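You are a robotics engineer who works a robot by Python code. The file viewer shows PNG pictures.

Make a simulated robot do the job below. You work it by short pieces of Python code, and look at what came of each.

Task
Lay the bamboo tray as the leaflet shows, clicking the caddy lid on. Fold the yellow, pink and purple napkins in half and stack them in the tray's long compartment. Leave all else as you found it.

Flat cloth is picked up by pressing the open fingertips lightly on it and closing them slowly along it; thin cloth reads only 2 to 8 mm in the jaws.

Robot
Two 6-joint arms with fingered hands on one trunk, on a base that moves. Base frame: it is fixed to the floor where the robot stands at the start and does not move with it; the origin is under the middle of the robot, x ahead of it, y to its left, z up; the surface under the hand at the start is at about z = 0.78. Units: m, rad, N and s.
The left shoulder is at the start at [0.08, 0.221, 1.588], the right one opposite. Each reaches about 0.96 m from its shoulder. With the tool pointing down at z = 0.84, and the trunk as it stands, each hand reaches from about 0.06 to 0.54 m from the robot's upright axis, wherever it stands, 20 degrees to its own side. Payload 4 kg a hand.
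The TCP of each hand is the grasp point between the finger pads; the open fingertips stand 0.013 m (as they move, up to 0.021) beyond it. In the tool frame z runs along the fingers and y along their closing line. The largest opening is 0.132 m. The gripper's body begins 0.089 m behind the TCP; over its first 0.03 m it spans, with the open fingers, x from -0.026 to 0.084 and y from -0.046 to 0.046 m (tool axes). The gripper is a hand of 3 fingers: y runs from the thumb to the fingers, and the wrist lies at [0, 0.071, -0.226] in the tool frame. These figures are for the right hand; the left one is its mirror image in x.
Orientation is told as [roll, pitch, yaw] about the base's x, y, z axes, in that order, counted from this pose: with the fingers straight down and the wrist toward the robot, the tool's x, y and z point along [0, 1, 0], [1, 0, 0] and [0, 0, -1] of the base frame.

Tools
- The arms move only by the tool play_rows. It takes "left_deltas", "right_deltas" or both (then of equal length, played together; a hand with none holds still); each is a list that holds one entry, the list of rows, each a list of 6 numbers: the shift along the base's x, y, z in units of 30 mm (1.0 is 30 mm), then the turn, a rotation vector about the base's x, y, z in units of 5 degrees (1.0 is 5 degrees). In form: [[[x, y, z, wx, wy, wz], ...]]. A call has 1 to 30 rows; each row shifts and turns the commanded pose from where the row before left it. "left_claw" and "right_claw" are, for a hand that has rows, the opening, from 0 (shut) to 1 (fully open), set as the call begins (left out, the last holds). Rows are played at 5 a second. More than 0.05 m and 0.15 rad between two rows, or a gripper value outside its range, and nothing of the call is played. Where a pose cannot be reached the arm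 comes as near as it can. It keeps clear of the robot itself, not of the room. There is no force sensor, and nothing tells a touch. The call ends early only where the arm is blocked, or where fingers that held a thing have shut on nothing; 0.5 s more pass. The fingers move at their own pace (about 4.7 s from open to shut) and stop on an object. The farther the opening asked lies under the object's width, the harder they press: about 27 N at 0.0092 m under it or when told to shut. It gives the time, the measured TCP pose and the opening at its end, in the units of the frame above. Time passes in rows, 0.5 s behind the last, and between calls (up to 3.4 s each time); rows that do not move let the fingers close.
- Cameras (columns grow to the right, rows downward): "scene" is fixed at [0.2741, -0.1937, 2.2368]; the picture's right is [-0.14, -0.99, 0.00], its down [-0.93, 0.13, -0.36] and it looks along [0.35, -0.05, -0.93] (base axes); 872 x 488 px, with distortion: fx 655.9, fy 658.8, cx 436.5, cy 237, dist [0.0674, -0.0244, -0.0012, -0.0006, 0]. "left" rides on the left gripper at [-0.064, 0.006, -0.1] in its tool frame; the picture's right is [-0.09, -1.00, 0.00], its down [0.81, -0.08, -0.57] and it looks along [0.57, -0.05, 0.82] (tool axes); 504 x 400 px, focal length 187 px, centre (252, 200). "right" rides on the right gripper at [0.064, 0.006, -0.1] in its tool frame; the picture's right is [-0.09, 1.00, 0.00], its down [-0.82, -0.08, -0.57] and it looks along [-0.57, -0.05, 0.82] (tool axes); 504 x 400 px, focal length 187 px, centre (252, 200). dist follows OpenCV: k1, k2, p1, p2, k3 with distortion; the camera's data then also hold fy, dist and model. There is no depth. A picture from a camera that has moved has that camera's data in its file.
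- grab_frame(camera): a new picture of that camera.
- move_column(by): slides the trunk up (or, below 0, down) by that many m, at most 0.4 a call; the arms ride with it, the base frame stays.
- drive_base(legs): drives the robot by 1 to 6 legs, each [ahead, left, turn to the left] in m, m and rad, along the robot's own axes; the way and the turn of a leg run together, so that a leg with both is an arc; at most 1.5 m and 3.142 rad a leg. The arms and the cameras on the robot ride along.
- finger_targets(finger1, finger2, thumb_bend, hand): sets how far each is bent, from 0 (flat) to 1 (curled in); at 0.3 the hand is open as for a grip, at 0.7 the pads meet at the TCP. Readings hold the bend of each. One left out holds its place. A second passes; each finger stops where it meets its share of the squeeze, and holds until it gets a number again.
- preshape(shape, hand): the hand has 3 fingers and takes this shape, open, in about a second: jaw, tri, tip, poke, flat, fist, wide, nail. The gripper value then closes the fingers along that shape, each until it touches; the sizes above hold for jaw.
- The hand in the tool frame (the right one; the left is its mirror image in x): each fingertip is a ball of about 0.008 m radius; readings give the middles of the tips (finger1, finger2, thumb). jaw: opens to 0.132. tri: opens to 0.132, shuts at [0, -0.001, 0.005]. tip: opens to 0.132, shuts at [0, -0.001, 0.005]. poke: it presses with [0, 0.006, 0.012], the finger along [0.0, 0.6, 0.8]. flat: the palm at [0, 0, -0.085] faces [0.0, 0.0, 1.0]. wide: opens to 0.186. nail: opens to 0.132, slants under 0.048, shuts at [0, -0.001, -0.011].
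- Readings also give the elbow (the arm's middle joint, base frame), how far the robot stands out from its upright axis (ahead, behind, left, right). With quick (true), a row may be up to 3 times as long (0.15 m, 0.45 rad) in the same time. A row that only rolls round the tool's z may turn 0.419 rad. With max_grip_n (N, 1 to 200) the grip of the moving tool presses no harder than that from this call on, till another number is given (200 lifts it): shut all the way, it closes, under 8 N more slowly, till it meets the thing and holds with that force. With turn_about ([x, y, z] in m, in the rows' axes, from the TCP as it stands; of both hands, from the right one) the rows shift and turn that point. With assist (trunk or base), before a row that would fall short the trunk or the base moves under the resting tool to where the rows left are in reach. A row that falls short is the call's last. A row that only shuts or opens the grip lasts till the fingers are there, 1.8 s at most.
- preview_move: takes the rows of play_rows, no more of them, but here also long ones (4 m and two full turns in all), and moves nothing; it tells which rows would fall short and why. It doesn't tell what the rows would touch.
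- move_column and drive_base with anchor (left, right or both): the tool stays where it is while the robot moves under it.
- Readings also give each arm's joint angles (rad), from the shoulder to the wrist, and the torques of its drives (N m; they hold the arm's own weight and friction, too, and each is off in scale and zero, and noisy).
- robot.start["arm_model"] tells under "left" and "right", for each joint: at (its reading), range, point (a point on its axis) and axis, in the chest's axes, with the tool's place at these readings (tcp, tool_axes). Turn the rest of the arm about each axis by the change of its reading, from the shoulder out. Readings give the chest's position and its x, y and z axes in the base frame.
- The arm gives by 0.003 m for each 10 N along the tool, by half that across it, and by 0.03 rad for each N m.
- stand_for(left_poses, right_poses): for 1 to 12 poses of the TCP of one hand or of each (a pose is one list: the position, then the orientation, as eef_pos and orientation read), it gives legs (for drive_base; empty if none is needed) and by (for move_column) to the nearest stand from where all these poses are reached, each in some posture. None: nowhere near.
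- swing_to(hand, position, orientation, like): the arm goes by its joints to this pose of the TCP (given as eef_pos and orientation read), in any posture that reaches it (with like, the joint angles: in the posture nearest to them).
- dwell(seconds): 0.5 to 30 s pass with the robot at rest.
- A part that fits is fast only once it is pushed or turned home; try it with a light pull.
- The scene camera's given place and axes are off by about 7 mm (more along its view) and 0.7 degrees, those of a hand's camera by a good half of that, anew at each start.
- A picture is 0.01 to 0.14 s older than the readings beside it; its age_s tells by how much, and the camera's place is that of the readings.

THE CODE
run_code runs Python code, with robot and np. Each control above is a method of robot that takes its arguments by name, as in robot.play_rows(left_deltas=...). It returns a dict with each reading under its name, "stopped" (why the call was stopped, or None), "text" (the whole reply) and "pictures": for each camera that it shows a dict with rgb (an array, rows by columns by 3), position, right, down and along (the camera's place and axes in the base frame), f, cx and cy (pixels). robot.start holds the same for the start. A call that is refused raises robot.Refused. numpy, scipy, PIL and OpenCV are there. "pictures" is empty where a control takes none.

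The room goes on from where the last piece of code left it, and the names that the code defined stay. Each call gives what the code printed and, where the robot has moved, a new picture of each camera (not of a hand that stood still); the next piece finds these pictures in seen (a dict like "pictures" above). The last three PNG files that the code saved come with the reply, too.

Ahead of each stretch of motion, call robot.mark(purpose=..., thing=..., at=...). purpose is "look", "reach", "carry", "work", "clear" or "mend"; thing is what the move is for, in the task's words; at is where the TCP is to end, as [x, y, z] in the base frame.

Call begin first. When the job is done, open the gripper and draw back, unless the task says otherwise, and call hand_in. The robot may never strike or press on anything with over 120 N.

Request:
begin()

```text
The code runs in /workdir/runs/start0.
time_s: 0.0
left_eef_pos: [0.5646, -0.0465, 1.0145]
left_orientation: [0.002, 0.002, 0.0]
left_finger_gap: 0.132
left_shape: jaw
left_bend: [0.3, 0.3, 0.3]
left_fingertips: [[-0.0113, 0.0738, 0.0049], [0.0123, 0.0744, 0.0046], [-0.0004, -0.0749, 0.0049]]
left_joint angles: [-0.449, 0.763, 0.0, 0.616, 0.312, -2.007, 0.489]
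left_joint torques: [0.47, 21.15, 0.49, 8.94, 0.26, -0.49, 0.11]
left_elbow: [0.338, 0.096, 1.343]
right_eef_pos: [0.4345, -0.4245, 0.9115]
right_orientation: [-0.002, 0.0, 0.0]
right_finger_gap: 0.132
right_shape: jaw
right_bend: [0.3, 0.3, 0.3]
right_fingertips: [[0.0123, 0.0735, 0.0051], [-0.0119, 0.0738, 0.0055], [-0.0005, -0.0754, 0.0035]]
right_joint angles: [0.447, 0.281, 0.0, 1.103, -0.312, -2.011, -0.489]
right_joint torques: [-0.24, 19.97, -0.83, 7.01, -0.36, -0.66, -0.08]
right_elbow: [0.207, -0.281, 1.238]
trunk travel left (down, up): [-0.84, 0.0]
robot x, y, heading: [0.0012, 0.0003, 0.002]
stands out: [0.7, 0.29, 0.32, 0.48]
chest position: [0.0022, -0.001, 1.5885]
chest axes: [[1.0, 0.0, -0.0014], [0.0, 1.0, 0.0006], [0.0014, -0.0006, 1.0]]
at 0 s; pictures: scene, right, left
```

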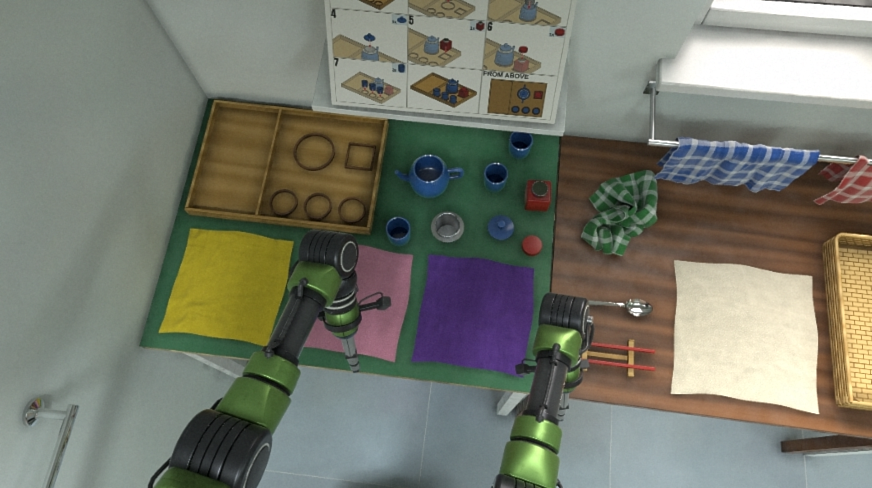

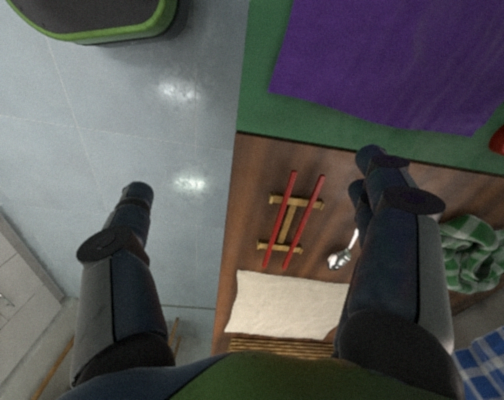

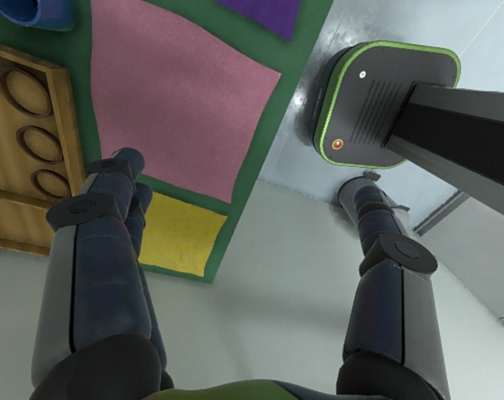

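```python
from PIL import Image
import cv2, json
print(robot.start.keys())
P=robot.start['pictures']
for k,v in P.items(): print(k,{a:(b if a!='rgb' else b.shape) for a,b in v.items()})
print(robot.start['arm_model'])
def crop(img,x0,y0,x1,y1,s,name):
    Image.fromarray(img[y0:y1,x0:x1]).resize(((x1-x0)*s,(y1-y0)*s),Image.LANCZOS).save(name)
im=P['scene']['rgb']
crop(im,310,0,590,135,5,'leaf.png')
crop(im,370,115,570,275,7,'things.png')
crop(im,170,85,400,245,6,'tray.png')
```

```text
dict_keys(['stopped', 'text', 'time_s', 'left_eef_pos', 'left_orientation', 'left_finger_gap', 'left_shape', 'left_bend', 'left_fingertips', 'left_joint angles', 'left_joint torques', 'left_elbow', 'right_eef_pos', 'right_orientation', 'right_finger_gap', 'right_shape', 'right_bend', 'right_fingertips', 'right_joint angles', 'right_joint torques', 'right_elbow', 'trunk travel left (down, up)', 'robot x, y, heading', 'stands out', 'chest position', 'chest axes', 'pictures', 'arm_model'])
scene {'position': array([ 0.2741, -0.1937,  2.2368]), 'right': array([-0.1361, -0.9907,  0.    ]), 'down': array([-0.9252,  0.1272, -0.3574]), 'along': array([ 0.3541, -0.0487, -0.9339]), 'f': 655.9, 'cx': 436.5, 'cy': 237.0, 'fy': 658.8, 'dist': array([ 0.0674, -0.0244, -0.0012, -0.0006,  0.    ]), 'model': 'radial', 'age_s': 0.031, 'rgb': (488, 872, 3)}
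right {'position': array([ 0.4401, -0.3598,  1.011 ]), 'right': array([ 9.959e-01, -9.100e-02,  1.000e-04]), 'down': array([-0.0744, -0.8139,  0.5762]), 'along': array([-0.0523, -0.5738, -0.8173]), 'f': 187.3, 'cx': 252.0, 'cy': 200.0, 'age_s': 0.03, 'rgb': (400, 504, 3)}
left {'position': array([ 0.5716, -0.1106,  1.1141]), 'right': array([-0.9956, -0.0934,  0.0021]), 'down': array([-0.0751,  0.8136,  0.5765]), 'along': array([-0.0556,  0.5739, -0.8171]), 'f': 187.3, 'cx': 252.0, 'cy': 200.0, 'age_s': 0.026, 'rgb': (400, 504, 3)}
{'left': {'at': [-0.4489, 0.76288, 0.0, 0.6154, 0.31224, -2.00713, 0.48939], 'range': [[-1.8675, 1.8675], [-1.15192, 2.16421], [0.0, 0.0], [0.03491, 2.56563], [-2.86234, 2.86234], [-2.00713, 2.00713], [-3.00197, 3.00197]], 'point': [[0.0776, 0.2219, 0.1027], [0.0778, 0.2218, -0.001], [0.1479, 0.188, -0.0822], [0.3362, 0.0973, -0.2454], [0.4266, 0.0538, -0.3034], [0.6323, -0.0453, -0.3476], [0.5873, -0.0453, -0.4012]], 'axis': [[-0.0014, 0.0006, 1.0], [-0.434, -0.9009, -0.0001], [0.0, 0.0, 0.0], [-0.434, -0.9009, -0.0001], [-0.8845, 0.4261, 0.1899], [-0.3605, -0.8827, 0.3016], [0.6422, -0.0004, 0.7665]], 'slides': [False, False, False, False, False, False, False], 'tcp': [0.5617, -0.0452, -0.5732], 'tool_axes': [[0.0002, 1.0, 0.0003], [1.0, -0.0002, 0.0007], [0.0007, 0.0003, -1.0]]}, 'right': {'at': [0.44628, 0.281, 0.0, 1.10392, -0.31276, -2.01079, -0.48852], 'range': [[-1.8675, 1.8675], [-1.15192, 2.16421], [0.0, 0.0], [0.03491, 2.56563], [-2.86234, 2.86234], [-2.00713, 2.00713], [-3.00197, 3.00197]], 'point': [[0.0776, -0.2198, 0.1029], [0.0778, -0.2199, -0.0007], [0.106, -0.2334, -0.1087], [0.2049, -0.2807, -0.3502], [0.2957, -0.3241, -0.4076], [0.5019, -0.4228, -0.4503], [0.4571, -0.4229, -0.504]], 'axis': [[0.0014, -0.0006, -1.0], [-0.4316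, -0.9021, -0.0001], [0.0, 0.0, 0.0], [-0.4316, -0.9021, -0.0001], [0.8868, -0.4243, -0.1834], [-0.3598, -0.8827, 0.3024], [-0.6403, -0.0022, -0.7681]], 'slides': [False, False, False, False, False, False, False], 'tcp': [0.432, -0.4233, -0.6761], 'tool_axes': [[-0.0008, 1.0, -0.0022], [1.0, 0.0008, 0.0032], [0.0032, -0.0022, -1.0]]}}
at 0 s; pictures: leaf.png, things.png, tray.png
```

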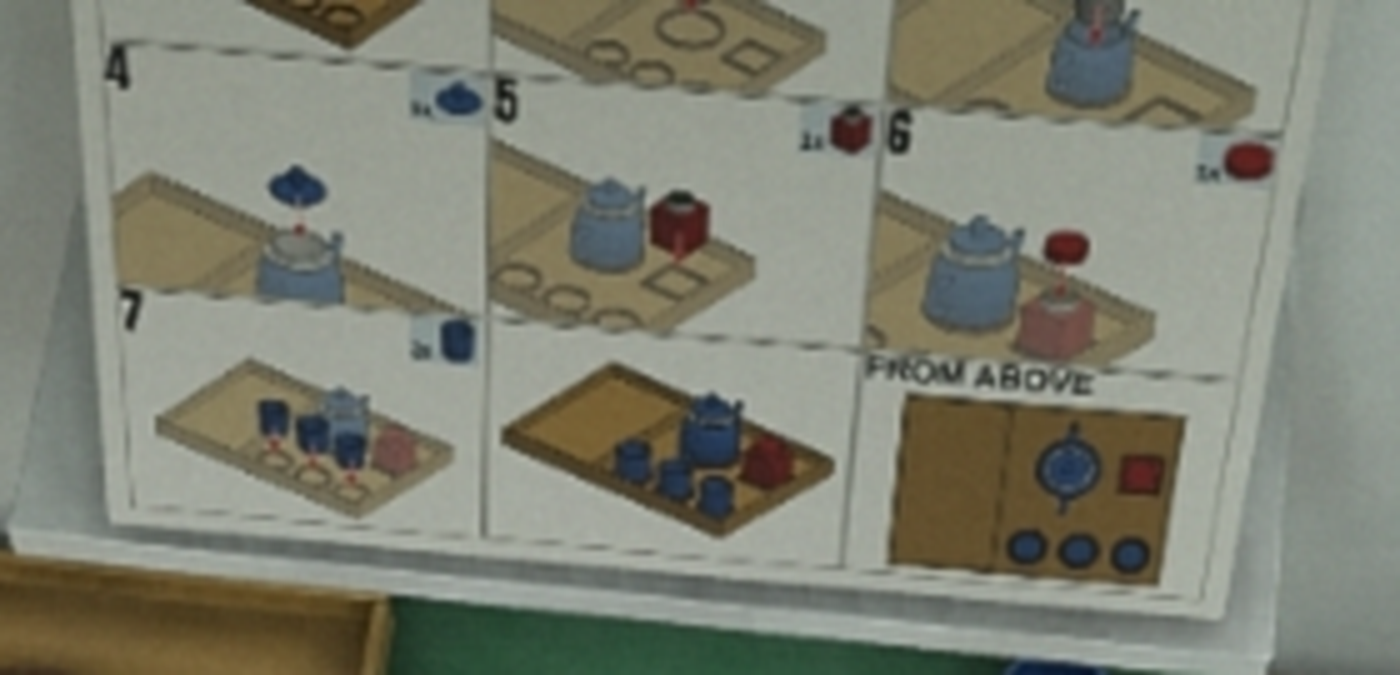

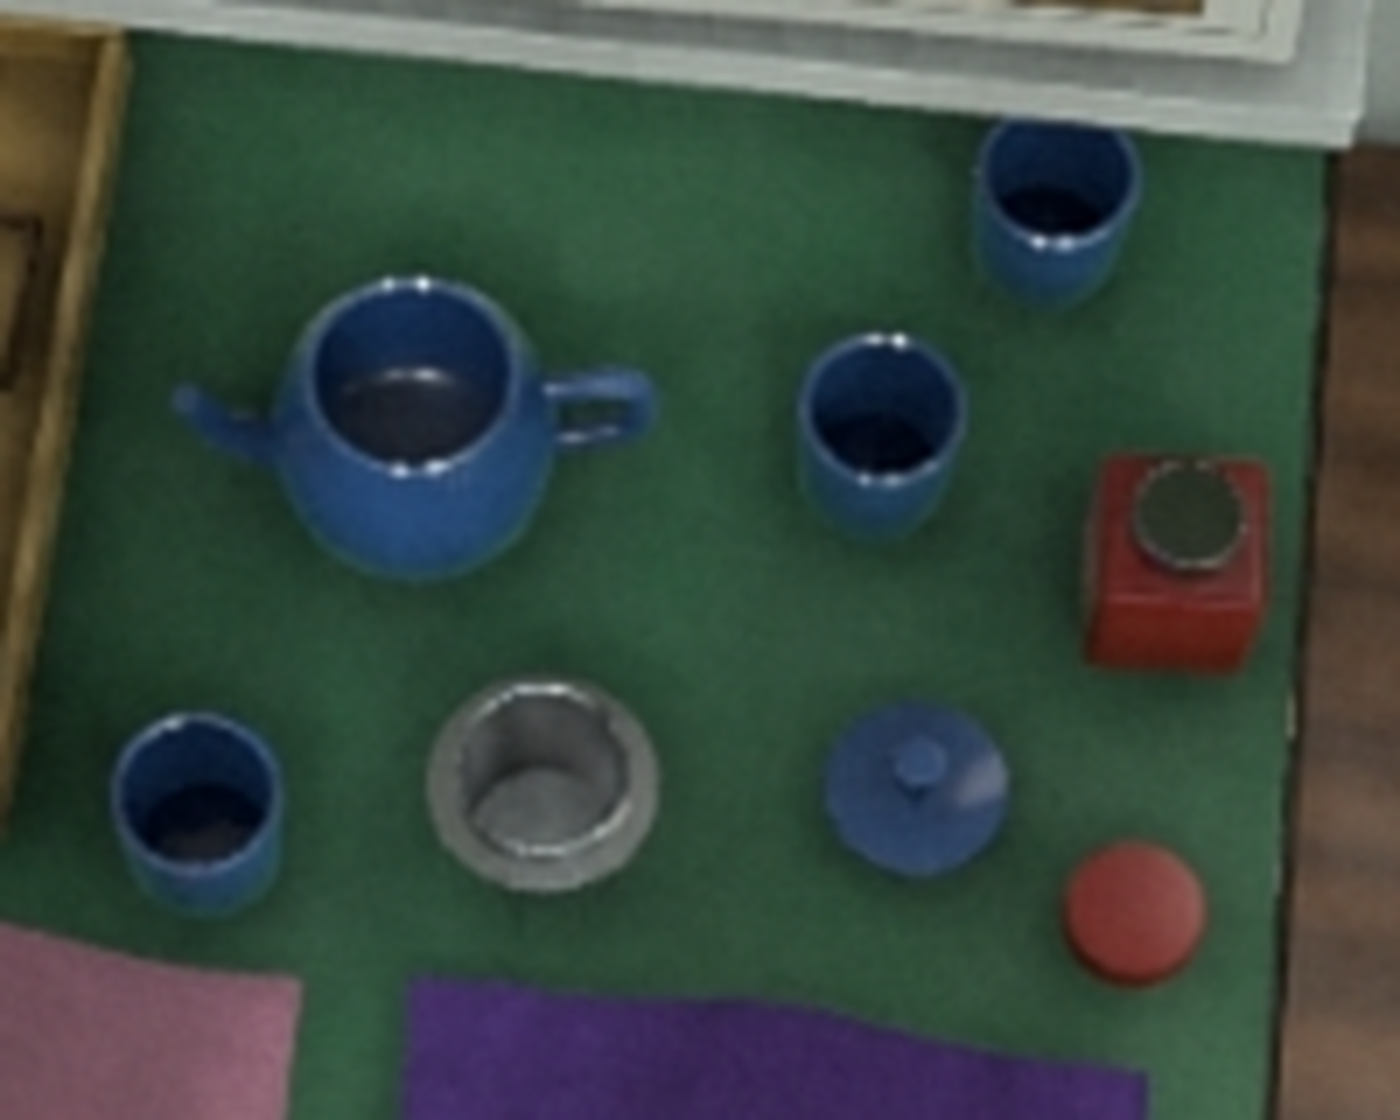

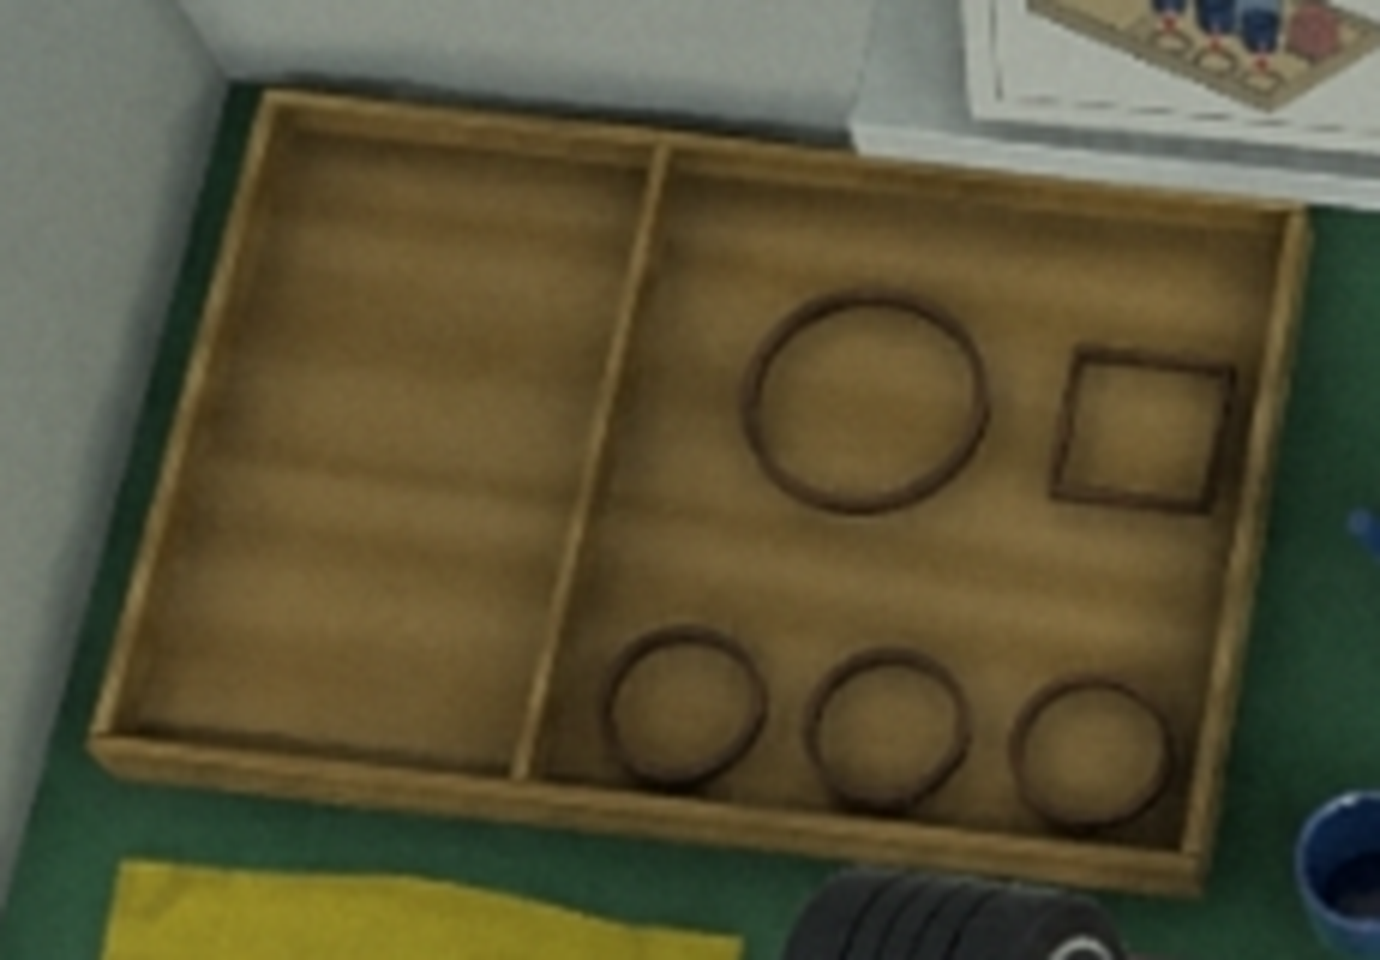

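```python
def grab(cam,n=1):
    ims=[]
    for i in range(n):
        r=robot.grab_frame(camera=cam)
        p=r['pictures'][cam]; ims.append(p['rgb'].astype(float))
    p=dict(p); p['rgb']=np.clip(np.mean(ims,0),0,255).astype(np.uint8); return p
S0=grab('scene',10)
def ray(c,u,v):
    if 'dist' in c and c['dist'] is not None:
        K=np.array([[c['f'],0,c['cx']],[0,c.get('fy',c['f']),c['cy']],[0,0,1]])
        x,y=cv2.undistortPoints(np.array([[[u,v]]],float),K,np.array(c['dist']))[0,0]
    else: x,y=(u-c['cx'])/c['f'],(v-c['cy'])/c['f']
    return np.array(c['along'])+x*np.array(c['right'])+y*np.array(c['down'])
def onz(c,u,v,z):
    d=ray(c,u,v); p=np.array(c['position']); return p+d*(z-p[2])/d[2]
def proj(c,X):
    X=np.atleast_2d(X)-np.array(c['position'])
    Z=X@np.array(c['along']); x=X@np.array(c['right'])/Z; y=X@np.array(c['down'])/Z
    if 'dist' in c and c['dist'] is not None:
        k1,k2,p1,p2,k3=c['dist']; r2=x*x+y*y; k=1+k1*r2+k2*r2*r2+k3*r2**3
        x,y=x*k+2*p1*x*y+p2*(r2+2*x*x), y*k+p1*(r2+2*y*y)+2*p2*x*y
    return np.stack([c['cx']+c['f']*x,c['cy']+c.get('fy',c['f'])*y],1)
def ortho(c,x0,x1,y0,y1,z,res,name=None,grid=0.05,gain=1.0):
    xs=np.arange(x1,x0,-res); ys=np.arange(y1,y0,-res)
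    X,Y=np.meshgrid(xs,ys,indexing='ij')
    uv=proj(c,np.stack([X.ravel(),Y.ravel(),np.full(X.size,z)],1)).reshape(X.shape+(2,)).astype(np.float32)
    o=cv2.remap(c['rgb'],uv[...,0],uv[...,1],cv2.INTER_CUBIC)
    o=np.clip(o.astype(float)*gain,0,255).astype(np.uint8)
    if grid:
        ov=o.copy()
        for gx in np.arange(np.ceil(x0/grid)*grid,x1,grid):
            r=int(round((x1-gx)/res)); cv2.line(ov,(0,r),(o.shape[1],r),(255,255,255),1); cv2.putText(o,'%.2f'%gx,(2,r-2),0,0.45,(255,255,0),1);cv2.putText(ov,'%.2f'%gx,(2,r-2),0,0.45,(255,255,0),1)
        for gy in np.arange(np.ceil(y0/grid)*grid,y1,grid):
            r=int(round((y1-gy)/res)); cv2.line(ov,(r,0),(r,o.shape[0]),(255,255,255),1); cv2.putText(o,'%.2f'%gy,(r+2,12),0,0.45,(255,255,0),1);cv2.putText(ov,'%.2f'%gy,(r+2,12),0,0.45,(255,255,0),1)
        o=cv2.addWeighted(o,0.75,ov,0.25,0)
    if name: Image.fromarray(o).save(name)
    return o
_=ortho(S0,0.3,1.25,-0.6,0.65,0.78,0.001,'ortho.png',gain=1.3)
im=np.clip(S0['rgb']*1.4,0,255).astype(np.uint8)
crop(im,475,65,565,125,14,'leaf.png')
crop(im,380,125,560,265,8,'things.png')
```

```text
at 0 s; pictures: ortho.png, leaf.png, things.png
```

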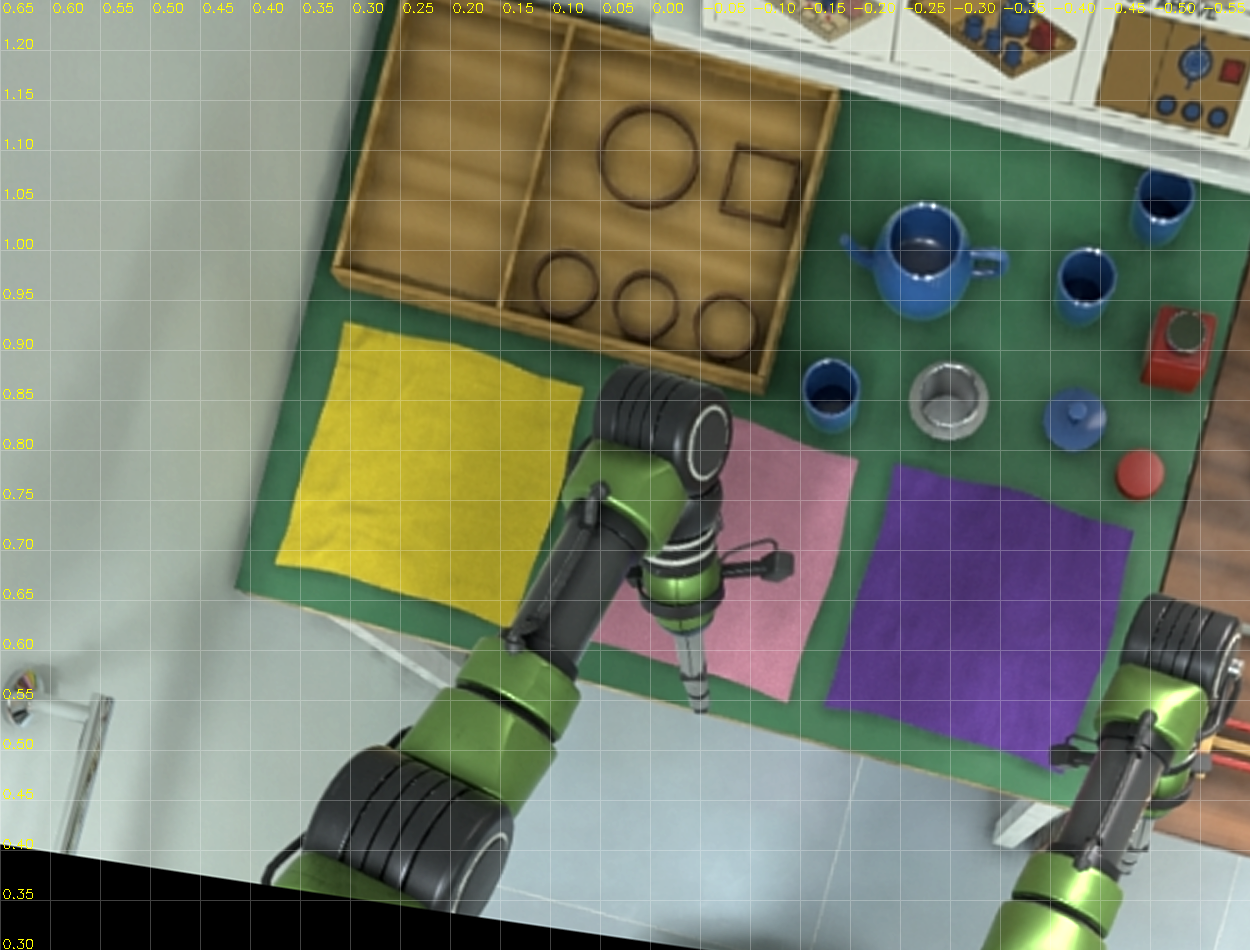

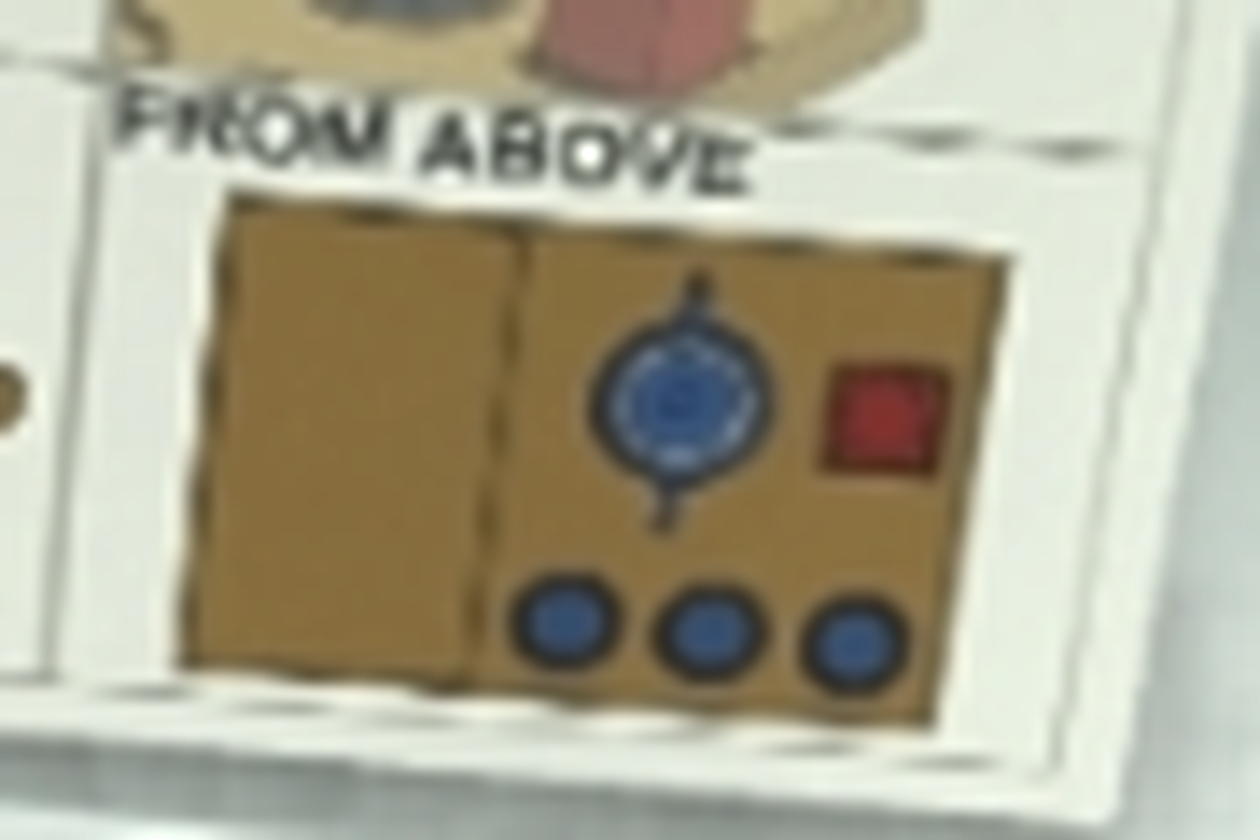

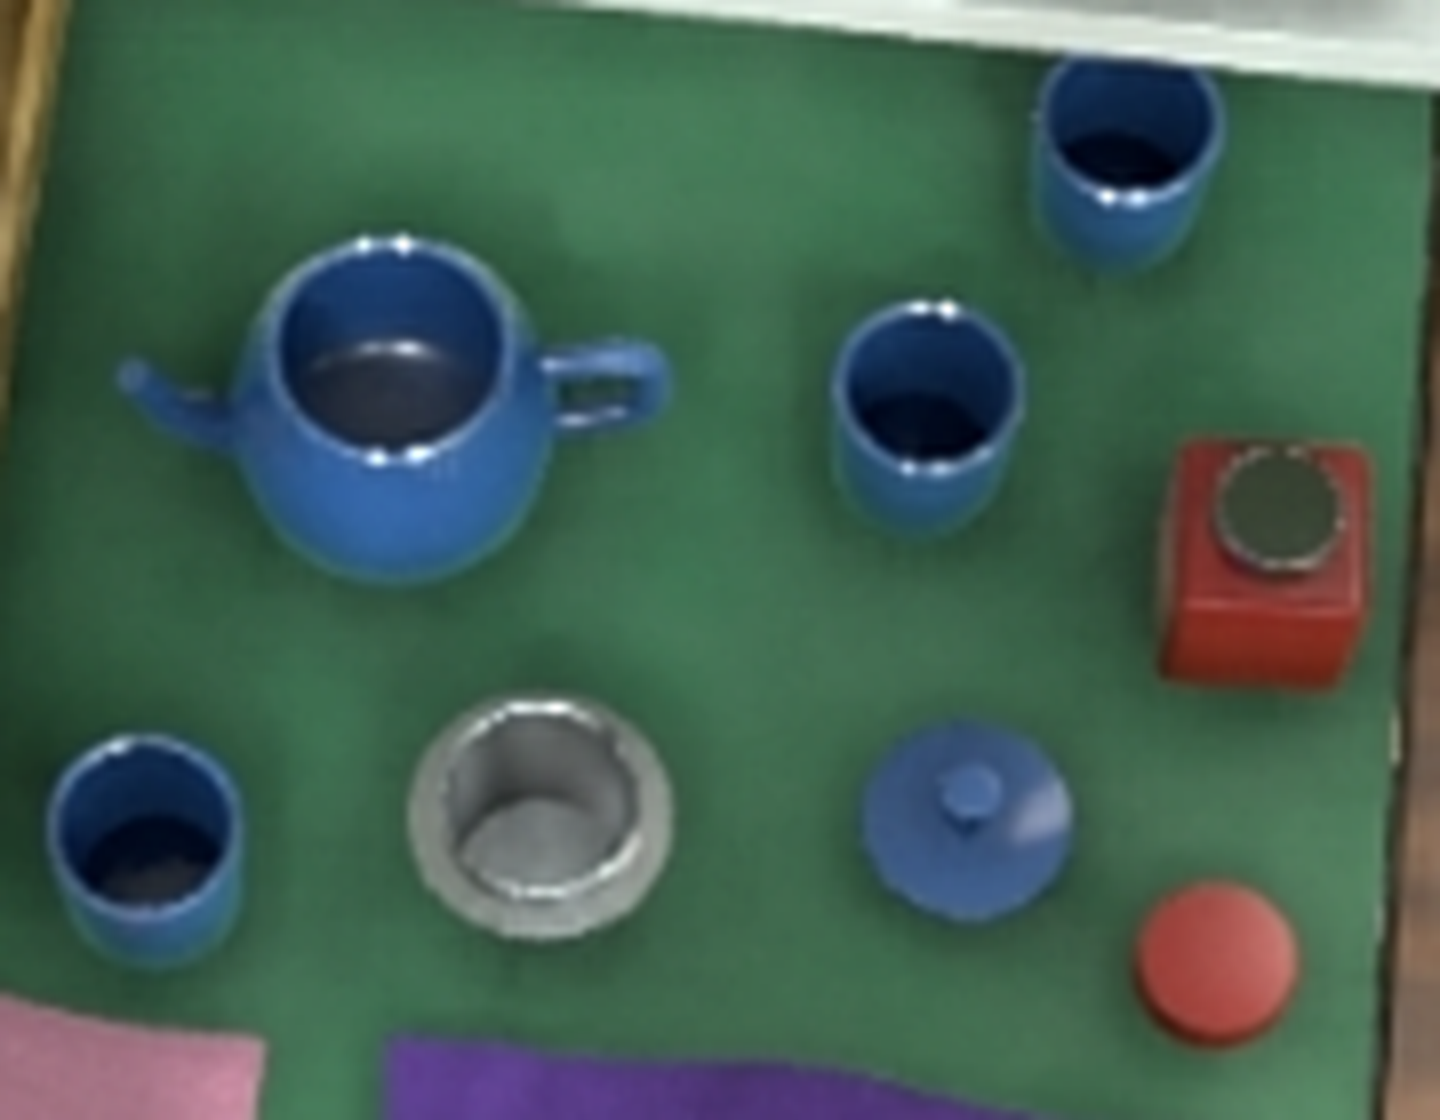

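```python
L0=grab('left',6); R0=grab('right',6)
crop(np.clip(L0['rgb']*1.3,0,255).astype(np.uint8),0,0,504,400,3,'l.png')
crop(np.clip(R0['rgb']*1.3,0,255).astype(np.uint8),0,0,504,400,3,'r.png')
crop(np.clip(S0['rgb']*1.2,0,255).astype(np.uint8),0,0,872,488,2,'s.png')
```

```text
at 0 s; pictures: l.png, r.png, s.png
```

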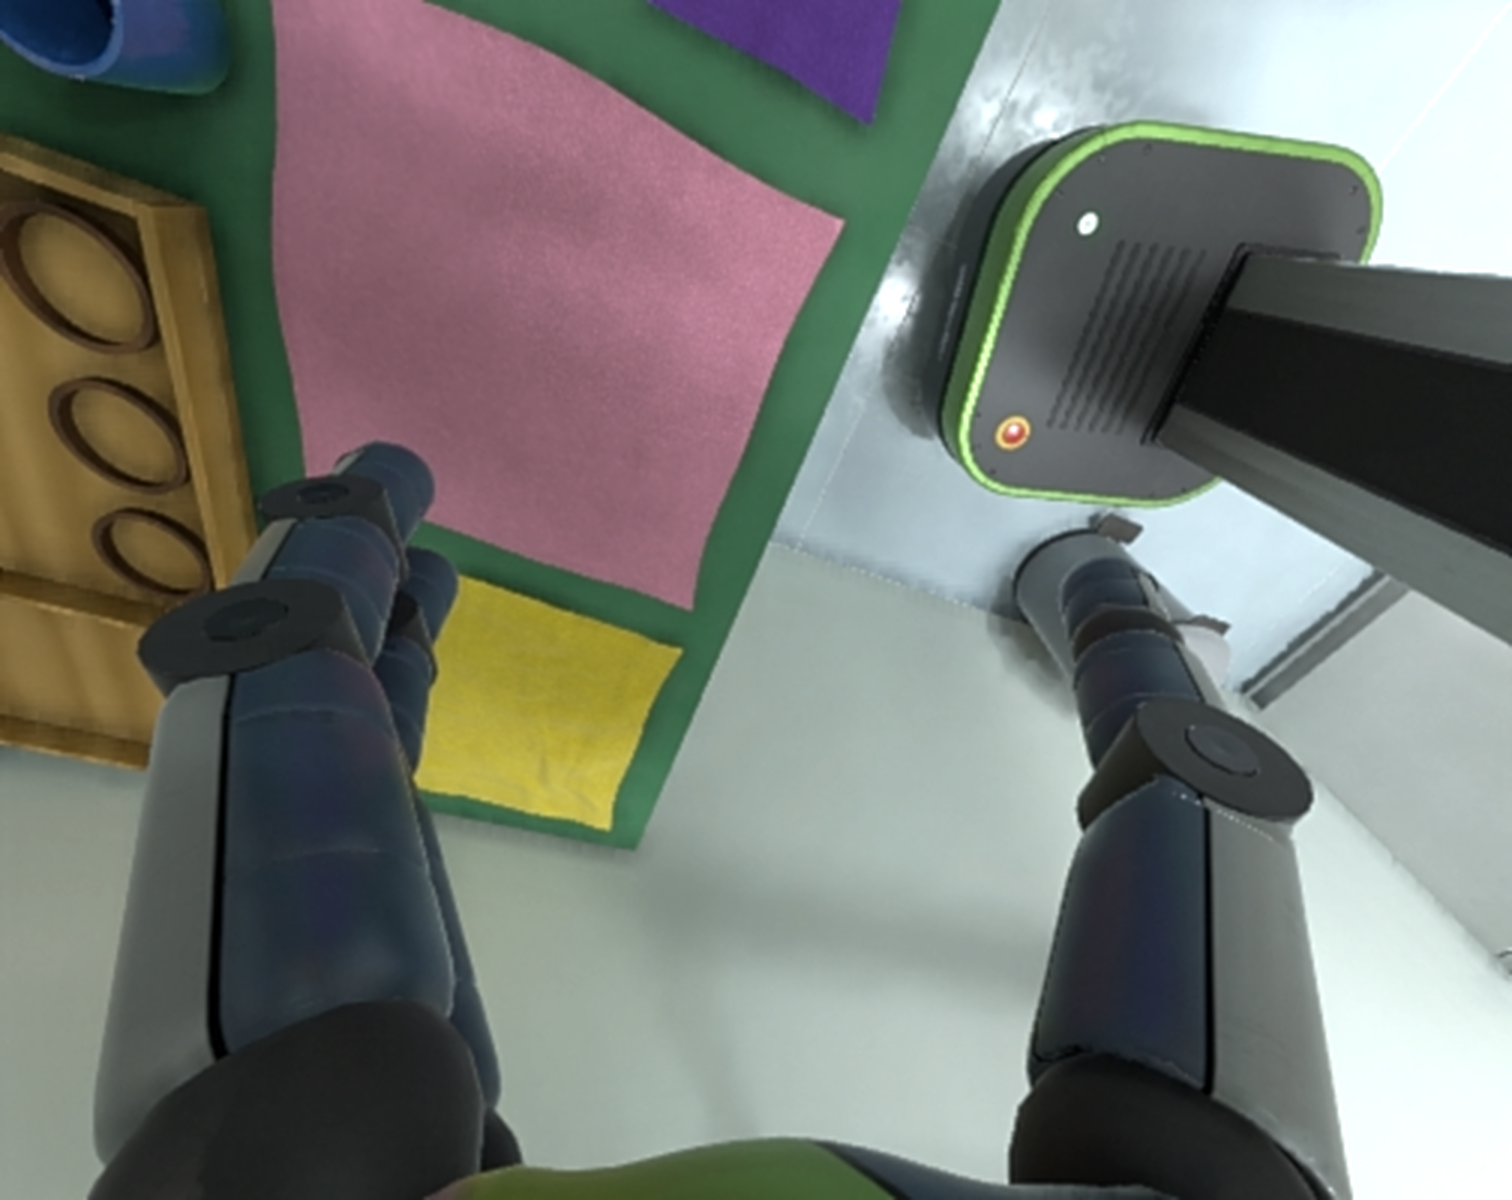

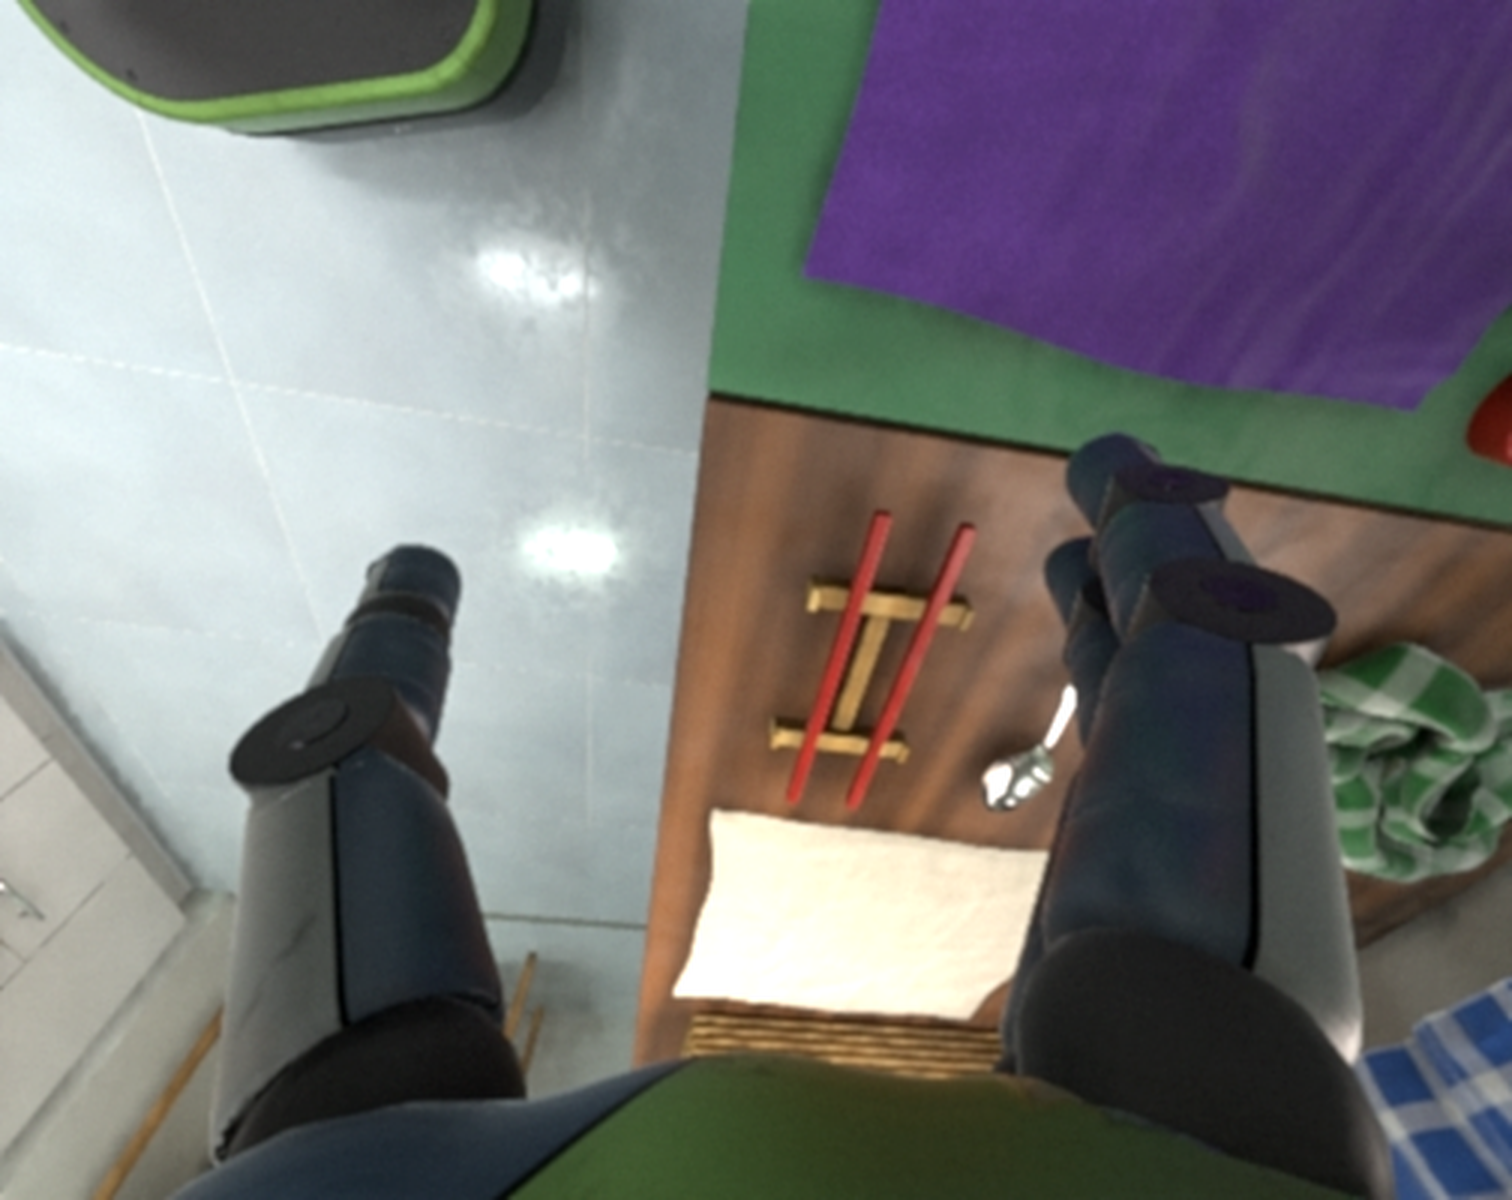

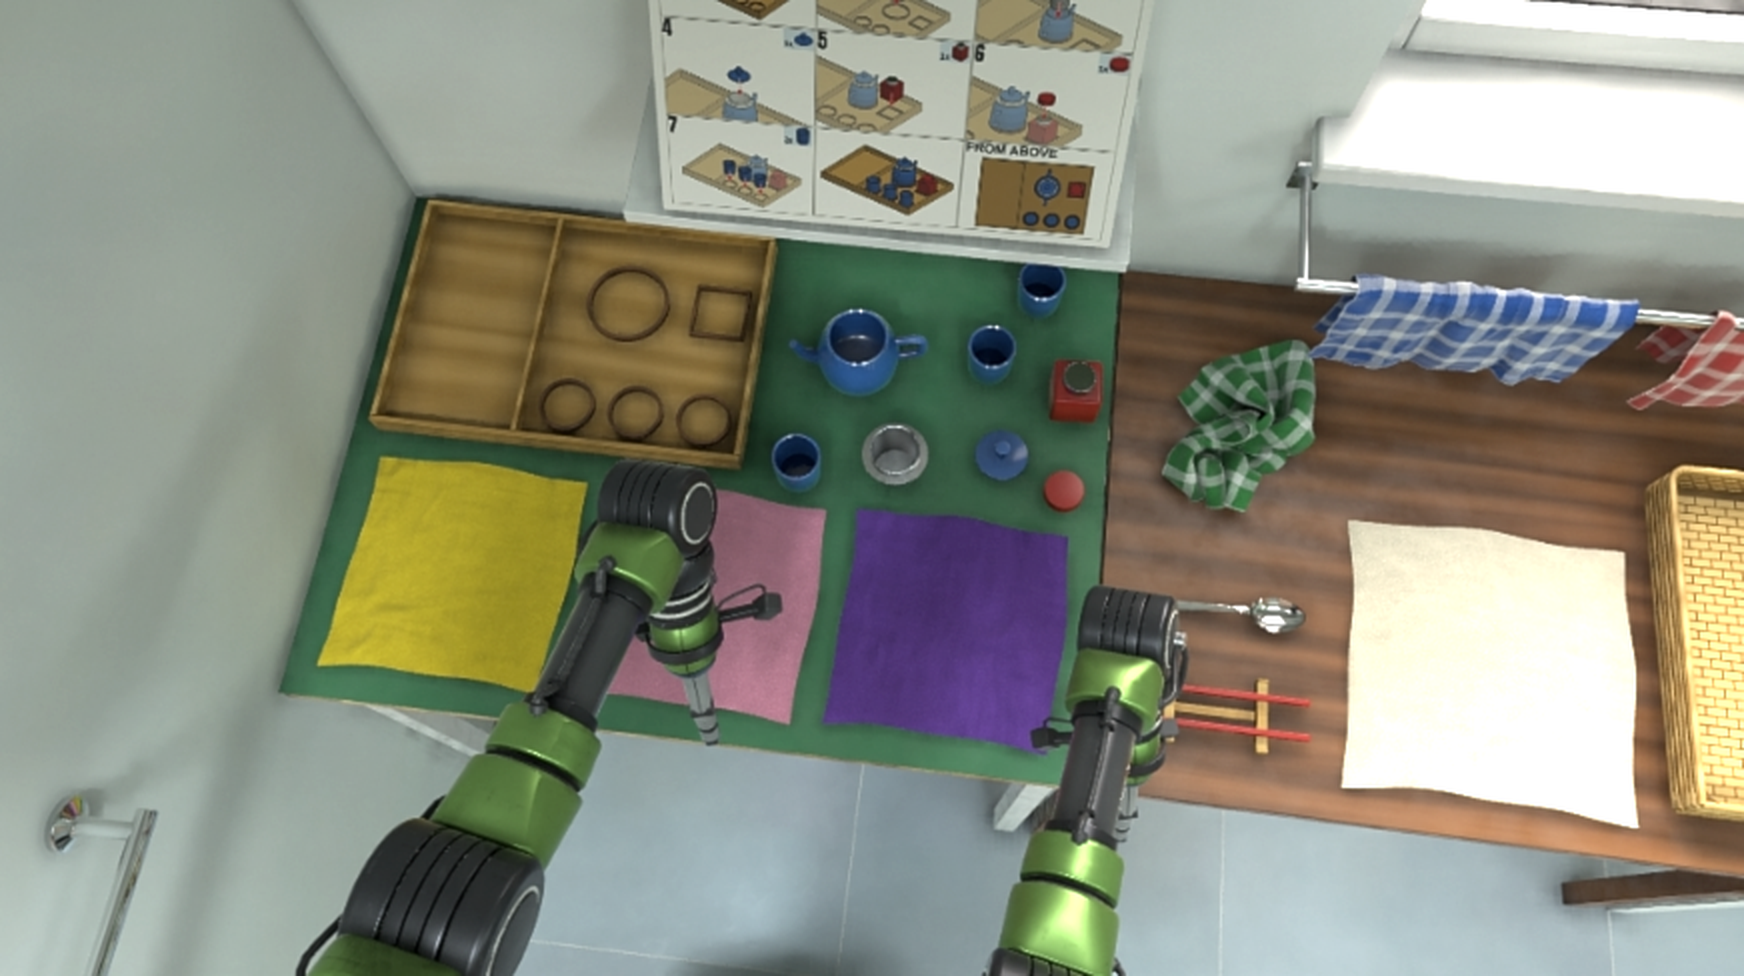

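```python
def tri(obs):
    A=np.zeros((3,3));b=np.zeros(3)
    for c,u,v in obs:
        d=ray(c,u,v); d/=np.linalg.norm(d); M=np.eye(3)-np.outer(d,d); A+=M; b+=M@np.array(c['position'])
    X=np.linalg.solve(A,b)
    return X,[np.round(proj(c,X)[0]-[u,v],1) for c,u,v in obs]
def up(u,v,s,x0=0,y0=0): return (x0+(u+0.5)/s-0.5,y0+(v+0.5)/s-0.5)
np.set_printoptions(precision=4,suppress=True,linewidth=160)
pairs=[('pinkFR',(791,724),L0,(845,220)),('purpFL',(824,722),L0,(873,125)),('yelFL',(318,665),L0,(612,830)),('matFL',(280,691),L0,(636,849)),('purpFR',(1047,754),R0,(805,274)),('purpBR',(1068,537),R0,(1416,410)),('whiteFL',(1341,787),R0,(713,810)),('whiteFR',(1638,828),R0,(673,997)),('trayFRtop',(741,459),L0,(150,205)),('trayFRbot',(741,467),L0,(205,207))]
for n,a,c,b in pairs:
    print(n,*tri([(S0,*up(*a,2)),(c,*up(*b,3))]), onz(S0,*up(*a,2),0.78), onz(c,*up(*b,3),0.78))
for n,a in dict(matFL=(280,691),matBL=(415,197),brownB=(1125,271),brownB2=(1295,285),matF=(1058,786),brownF=(1740,877)).items(): print(n,onz(S0,*up(*a,2),0.78))
```

```text
pinkFR [ 0.5358 -0.125   0.833 ] [array([-7.5,  1.7]), array([  1.2, -16.4])] [ 0.5473 -0.1392  0.78  ] [ 0.5272 -0.1085  0.78  ]
purpFL [ 0.532  -0.1588  0.8143] [array([-7.6,  3.9]), array([ -1.7, -19.8])] [ 0.5444 -0.1756  0.78  ] [ 0.521  -0.1451  0.78  ]
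yelFL [0.6653 0.356  0.8238] [array([0.3, 3.9]), array([-3.2,  0.6])] [0.6862 0.3739 0.78  ] [0.6695 0.4224 0.78  ]
matFL [0.6457 0.3981 0.8157] [array([0.4, 3.4]), array([-2.6,  0.6])] [0.6628 0.4141 0.78  ] [0.6461 0.4549 0.78  ]
purpFR [ 0.4255 -0.3492  1.1752] [array([-3.4, -2. ]), array([ 4.7, -7.9])] [ 0.4769 -0.4137  0.78  ] [ 0.4553 -0.3814  0.78  ]
purpBR [ 0.7294 -0.4761  0.753 ] [array([-5.6, -0.4]), array([-6.5,  9.8])] [ 0.7186 -0.4839  0.78  ] [ 0.7003 -0.4519  0.78  ]
whiteFL [ 0.3887 -0.7205  0.7665] [array([-0.7,  6.6]), array([6.2, 1.9])] [ 0.401  -0.7209  0.78  ] [ 0.3796 -0.6929  0.78  ]
whiteFR [ 0.3079 -1.0123  0.7783] [array([-0.2,  6.6]), array([4.3, 1.3])] [ 0.3209 -1.0166  0.78  ] [ 0.2976 -0.9967  0.78  ]
trayFRtop [ 0.8684 -0.099   0.7757] [array([-6.8,  1.2]), array([ -6.5, -14.1])] [ 0.8675 -0.1157  0.78  ] [ 0.864 -0.083  0.78 ]
trayFRbot [ 0.875  -0.0966  0.7342] [array([-6.3,  1.1]), array([ -4.9, -11.8])] [ 0.8573 -0.1147  0.78  ] [ 0.8379 -0.0846  0.78  ]
matFL [0.6628 0.4141 0.78  ]
matBL [1.2802 0.2591 0.78  ]
brownB [ 1.0537 -0.6204  0.78  ]
brownB2 [ 1.0044 -0.8252  0.78  ]
matF [ 0.4417 -0.4191  0.78  ]
brownF [ 0.2608 -1.102   0.78  ]
at 0 s; pictures: none, as the robot has not moved
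```

```python
im=cv2.convertScaleAbs(S0['rgb'],alpha=2.2,beta=-130)
crop(im,290,0,390,130,8,'a.png'); crop(im,510,0,610,150,7,'b.png')
```

```text
at 0 s; pictures: a.png, b.png
```

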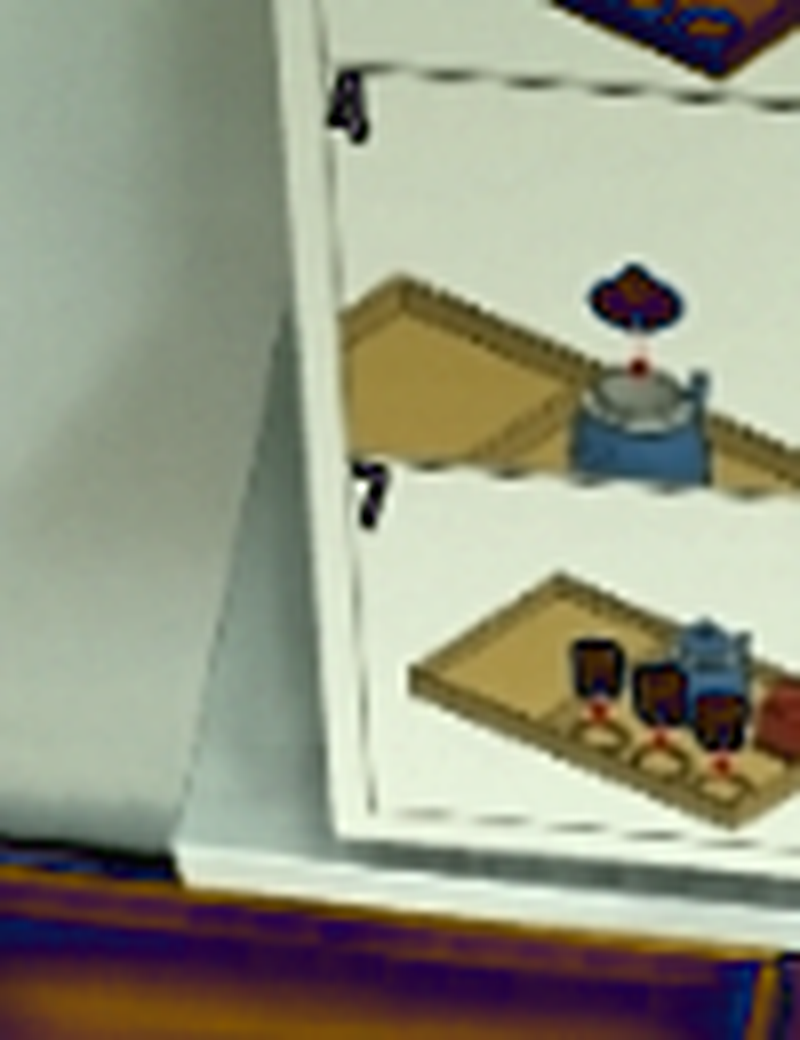

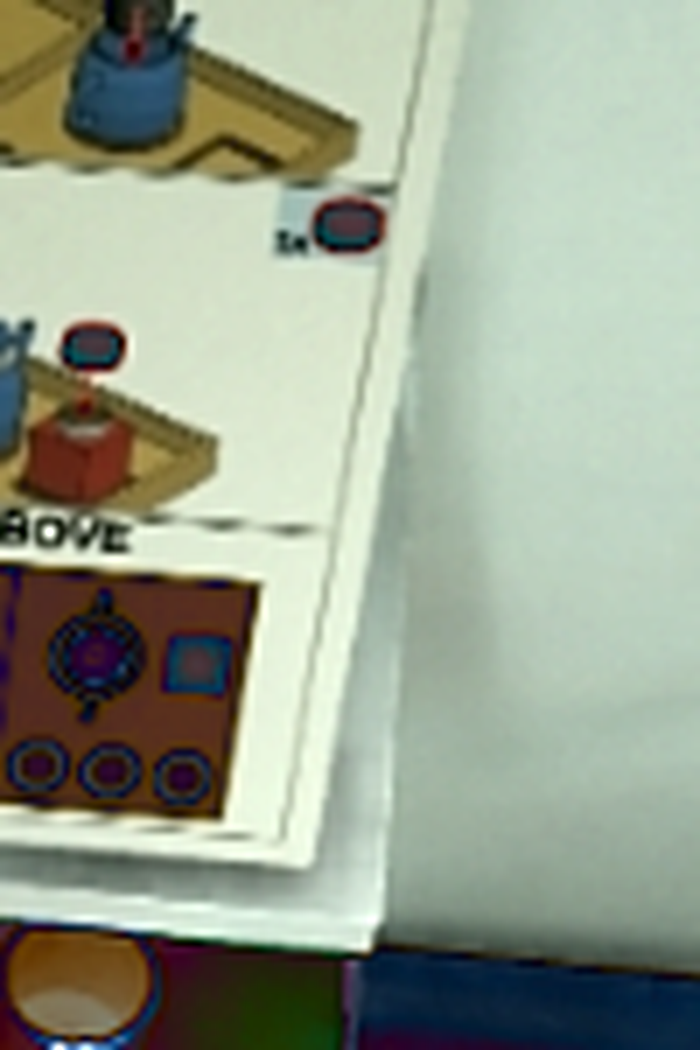

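```python
from scipy.spatial.transform import Rotation as Rot
from scipy.optimize import least_squares
th=np.radians(-14.6); nv=np.array([np.cos(th),np.sin(th),0]); 
wall=np.array([1.2802,0.2591,0.78])@nv; print(wall, np.array([1.0537,-0.6204,0.78])@nv)
for uv in [(325,39),(571,37)]:
    d=ray(S0,*uv); p=S0['position']; t=(wall-p@nv)/(d@nv); X=p+t*d; print(X)
    for uv2 in [(312,106),(564,131),(564,135)]:
        Y=onz(S0,*uv2,X[2]); print('   ',Y, wall-Y@nv)
im=np.clip(S0['rgb']*1.4,0,255).astype(np.uint8)
crop(im,310,270,420,390,9,'a.png'); crop(im,490,330,620,440,9,'b.png')
for s in ['left','right']:
    r=robot.start; print(s,r[s+'_eef_pos'],r[s+'_orientation'])
print(proj(S0,L0['position']),proj(S0,R0['position']))
R_0=np.array([[0,1,0],[1,0,0],[0,0,-1.]]).T
def Rm(o): return Rot.from_euler('xyz',o).as_matrix()@R_0
def tips(r,s): return np.array(r[s+'_eef_pos'])+np.array(r[s+'_fingertips'])@Rm(r[s+'_orientation']).T
print(proj(S0,tips(robot.start,'left')),proj(S0,tips(robot.start,'right')))
print(proj(L0,tips(robot.start,'left'))*3,proj(R0,tips(robot.start,'right'))*3)
```

```text
1.173550109330229 1.176058982790881
[ 1.1917 -0.0807  1.0735]
    [ 1.0323 -0.0413  1.0735] 0.16414576974823625
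    [ 0.9056 -0.5399  1.0735] 0.16107740438590867
    [ 0.8967 -0.538   1.0735] 0.17017752287776156
[ 1.0641 -0.5705  1.1571]
    [ 0.9778 -0.0522  1.1571] 0.21412539202050895
    [ 0.8602 -0.515   1.1571] 0.21127757786328438
    [ 0.852  -0.5133  1.1571] 0.21972358843024764
left [0.5646, -0.0465, 1.0145] [0.002, 0.002, 0.0]
right [0.4345, -0.4245, 0.9115] [-0.002, 0.0, 0.0]
[[366.3202 315.3558]] [[513.5827 380.6439]]
[[341.0551 298.8462]
 [328.7468 300.139 ]
 [341.7527 377.2518]] [[527.3758 351.3246]
 [539.0598 349.6177]
 [548.4481 426.5633]]
[[ 396.9275  487.7793]
 [ 422.2609  586.384 ]
 [1091.14    590.3404]] [[1119.0282  486.2484]
 [1089.4341  585.7167]
 [ 422.2338  598.8852]]
at 0 s; pictures: a.png, b.png
```

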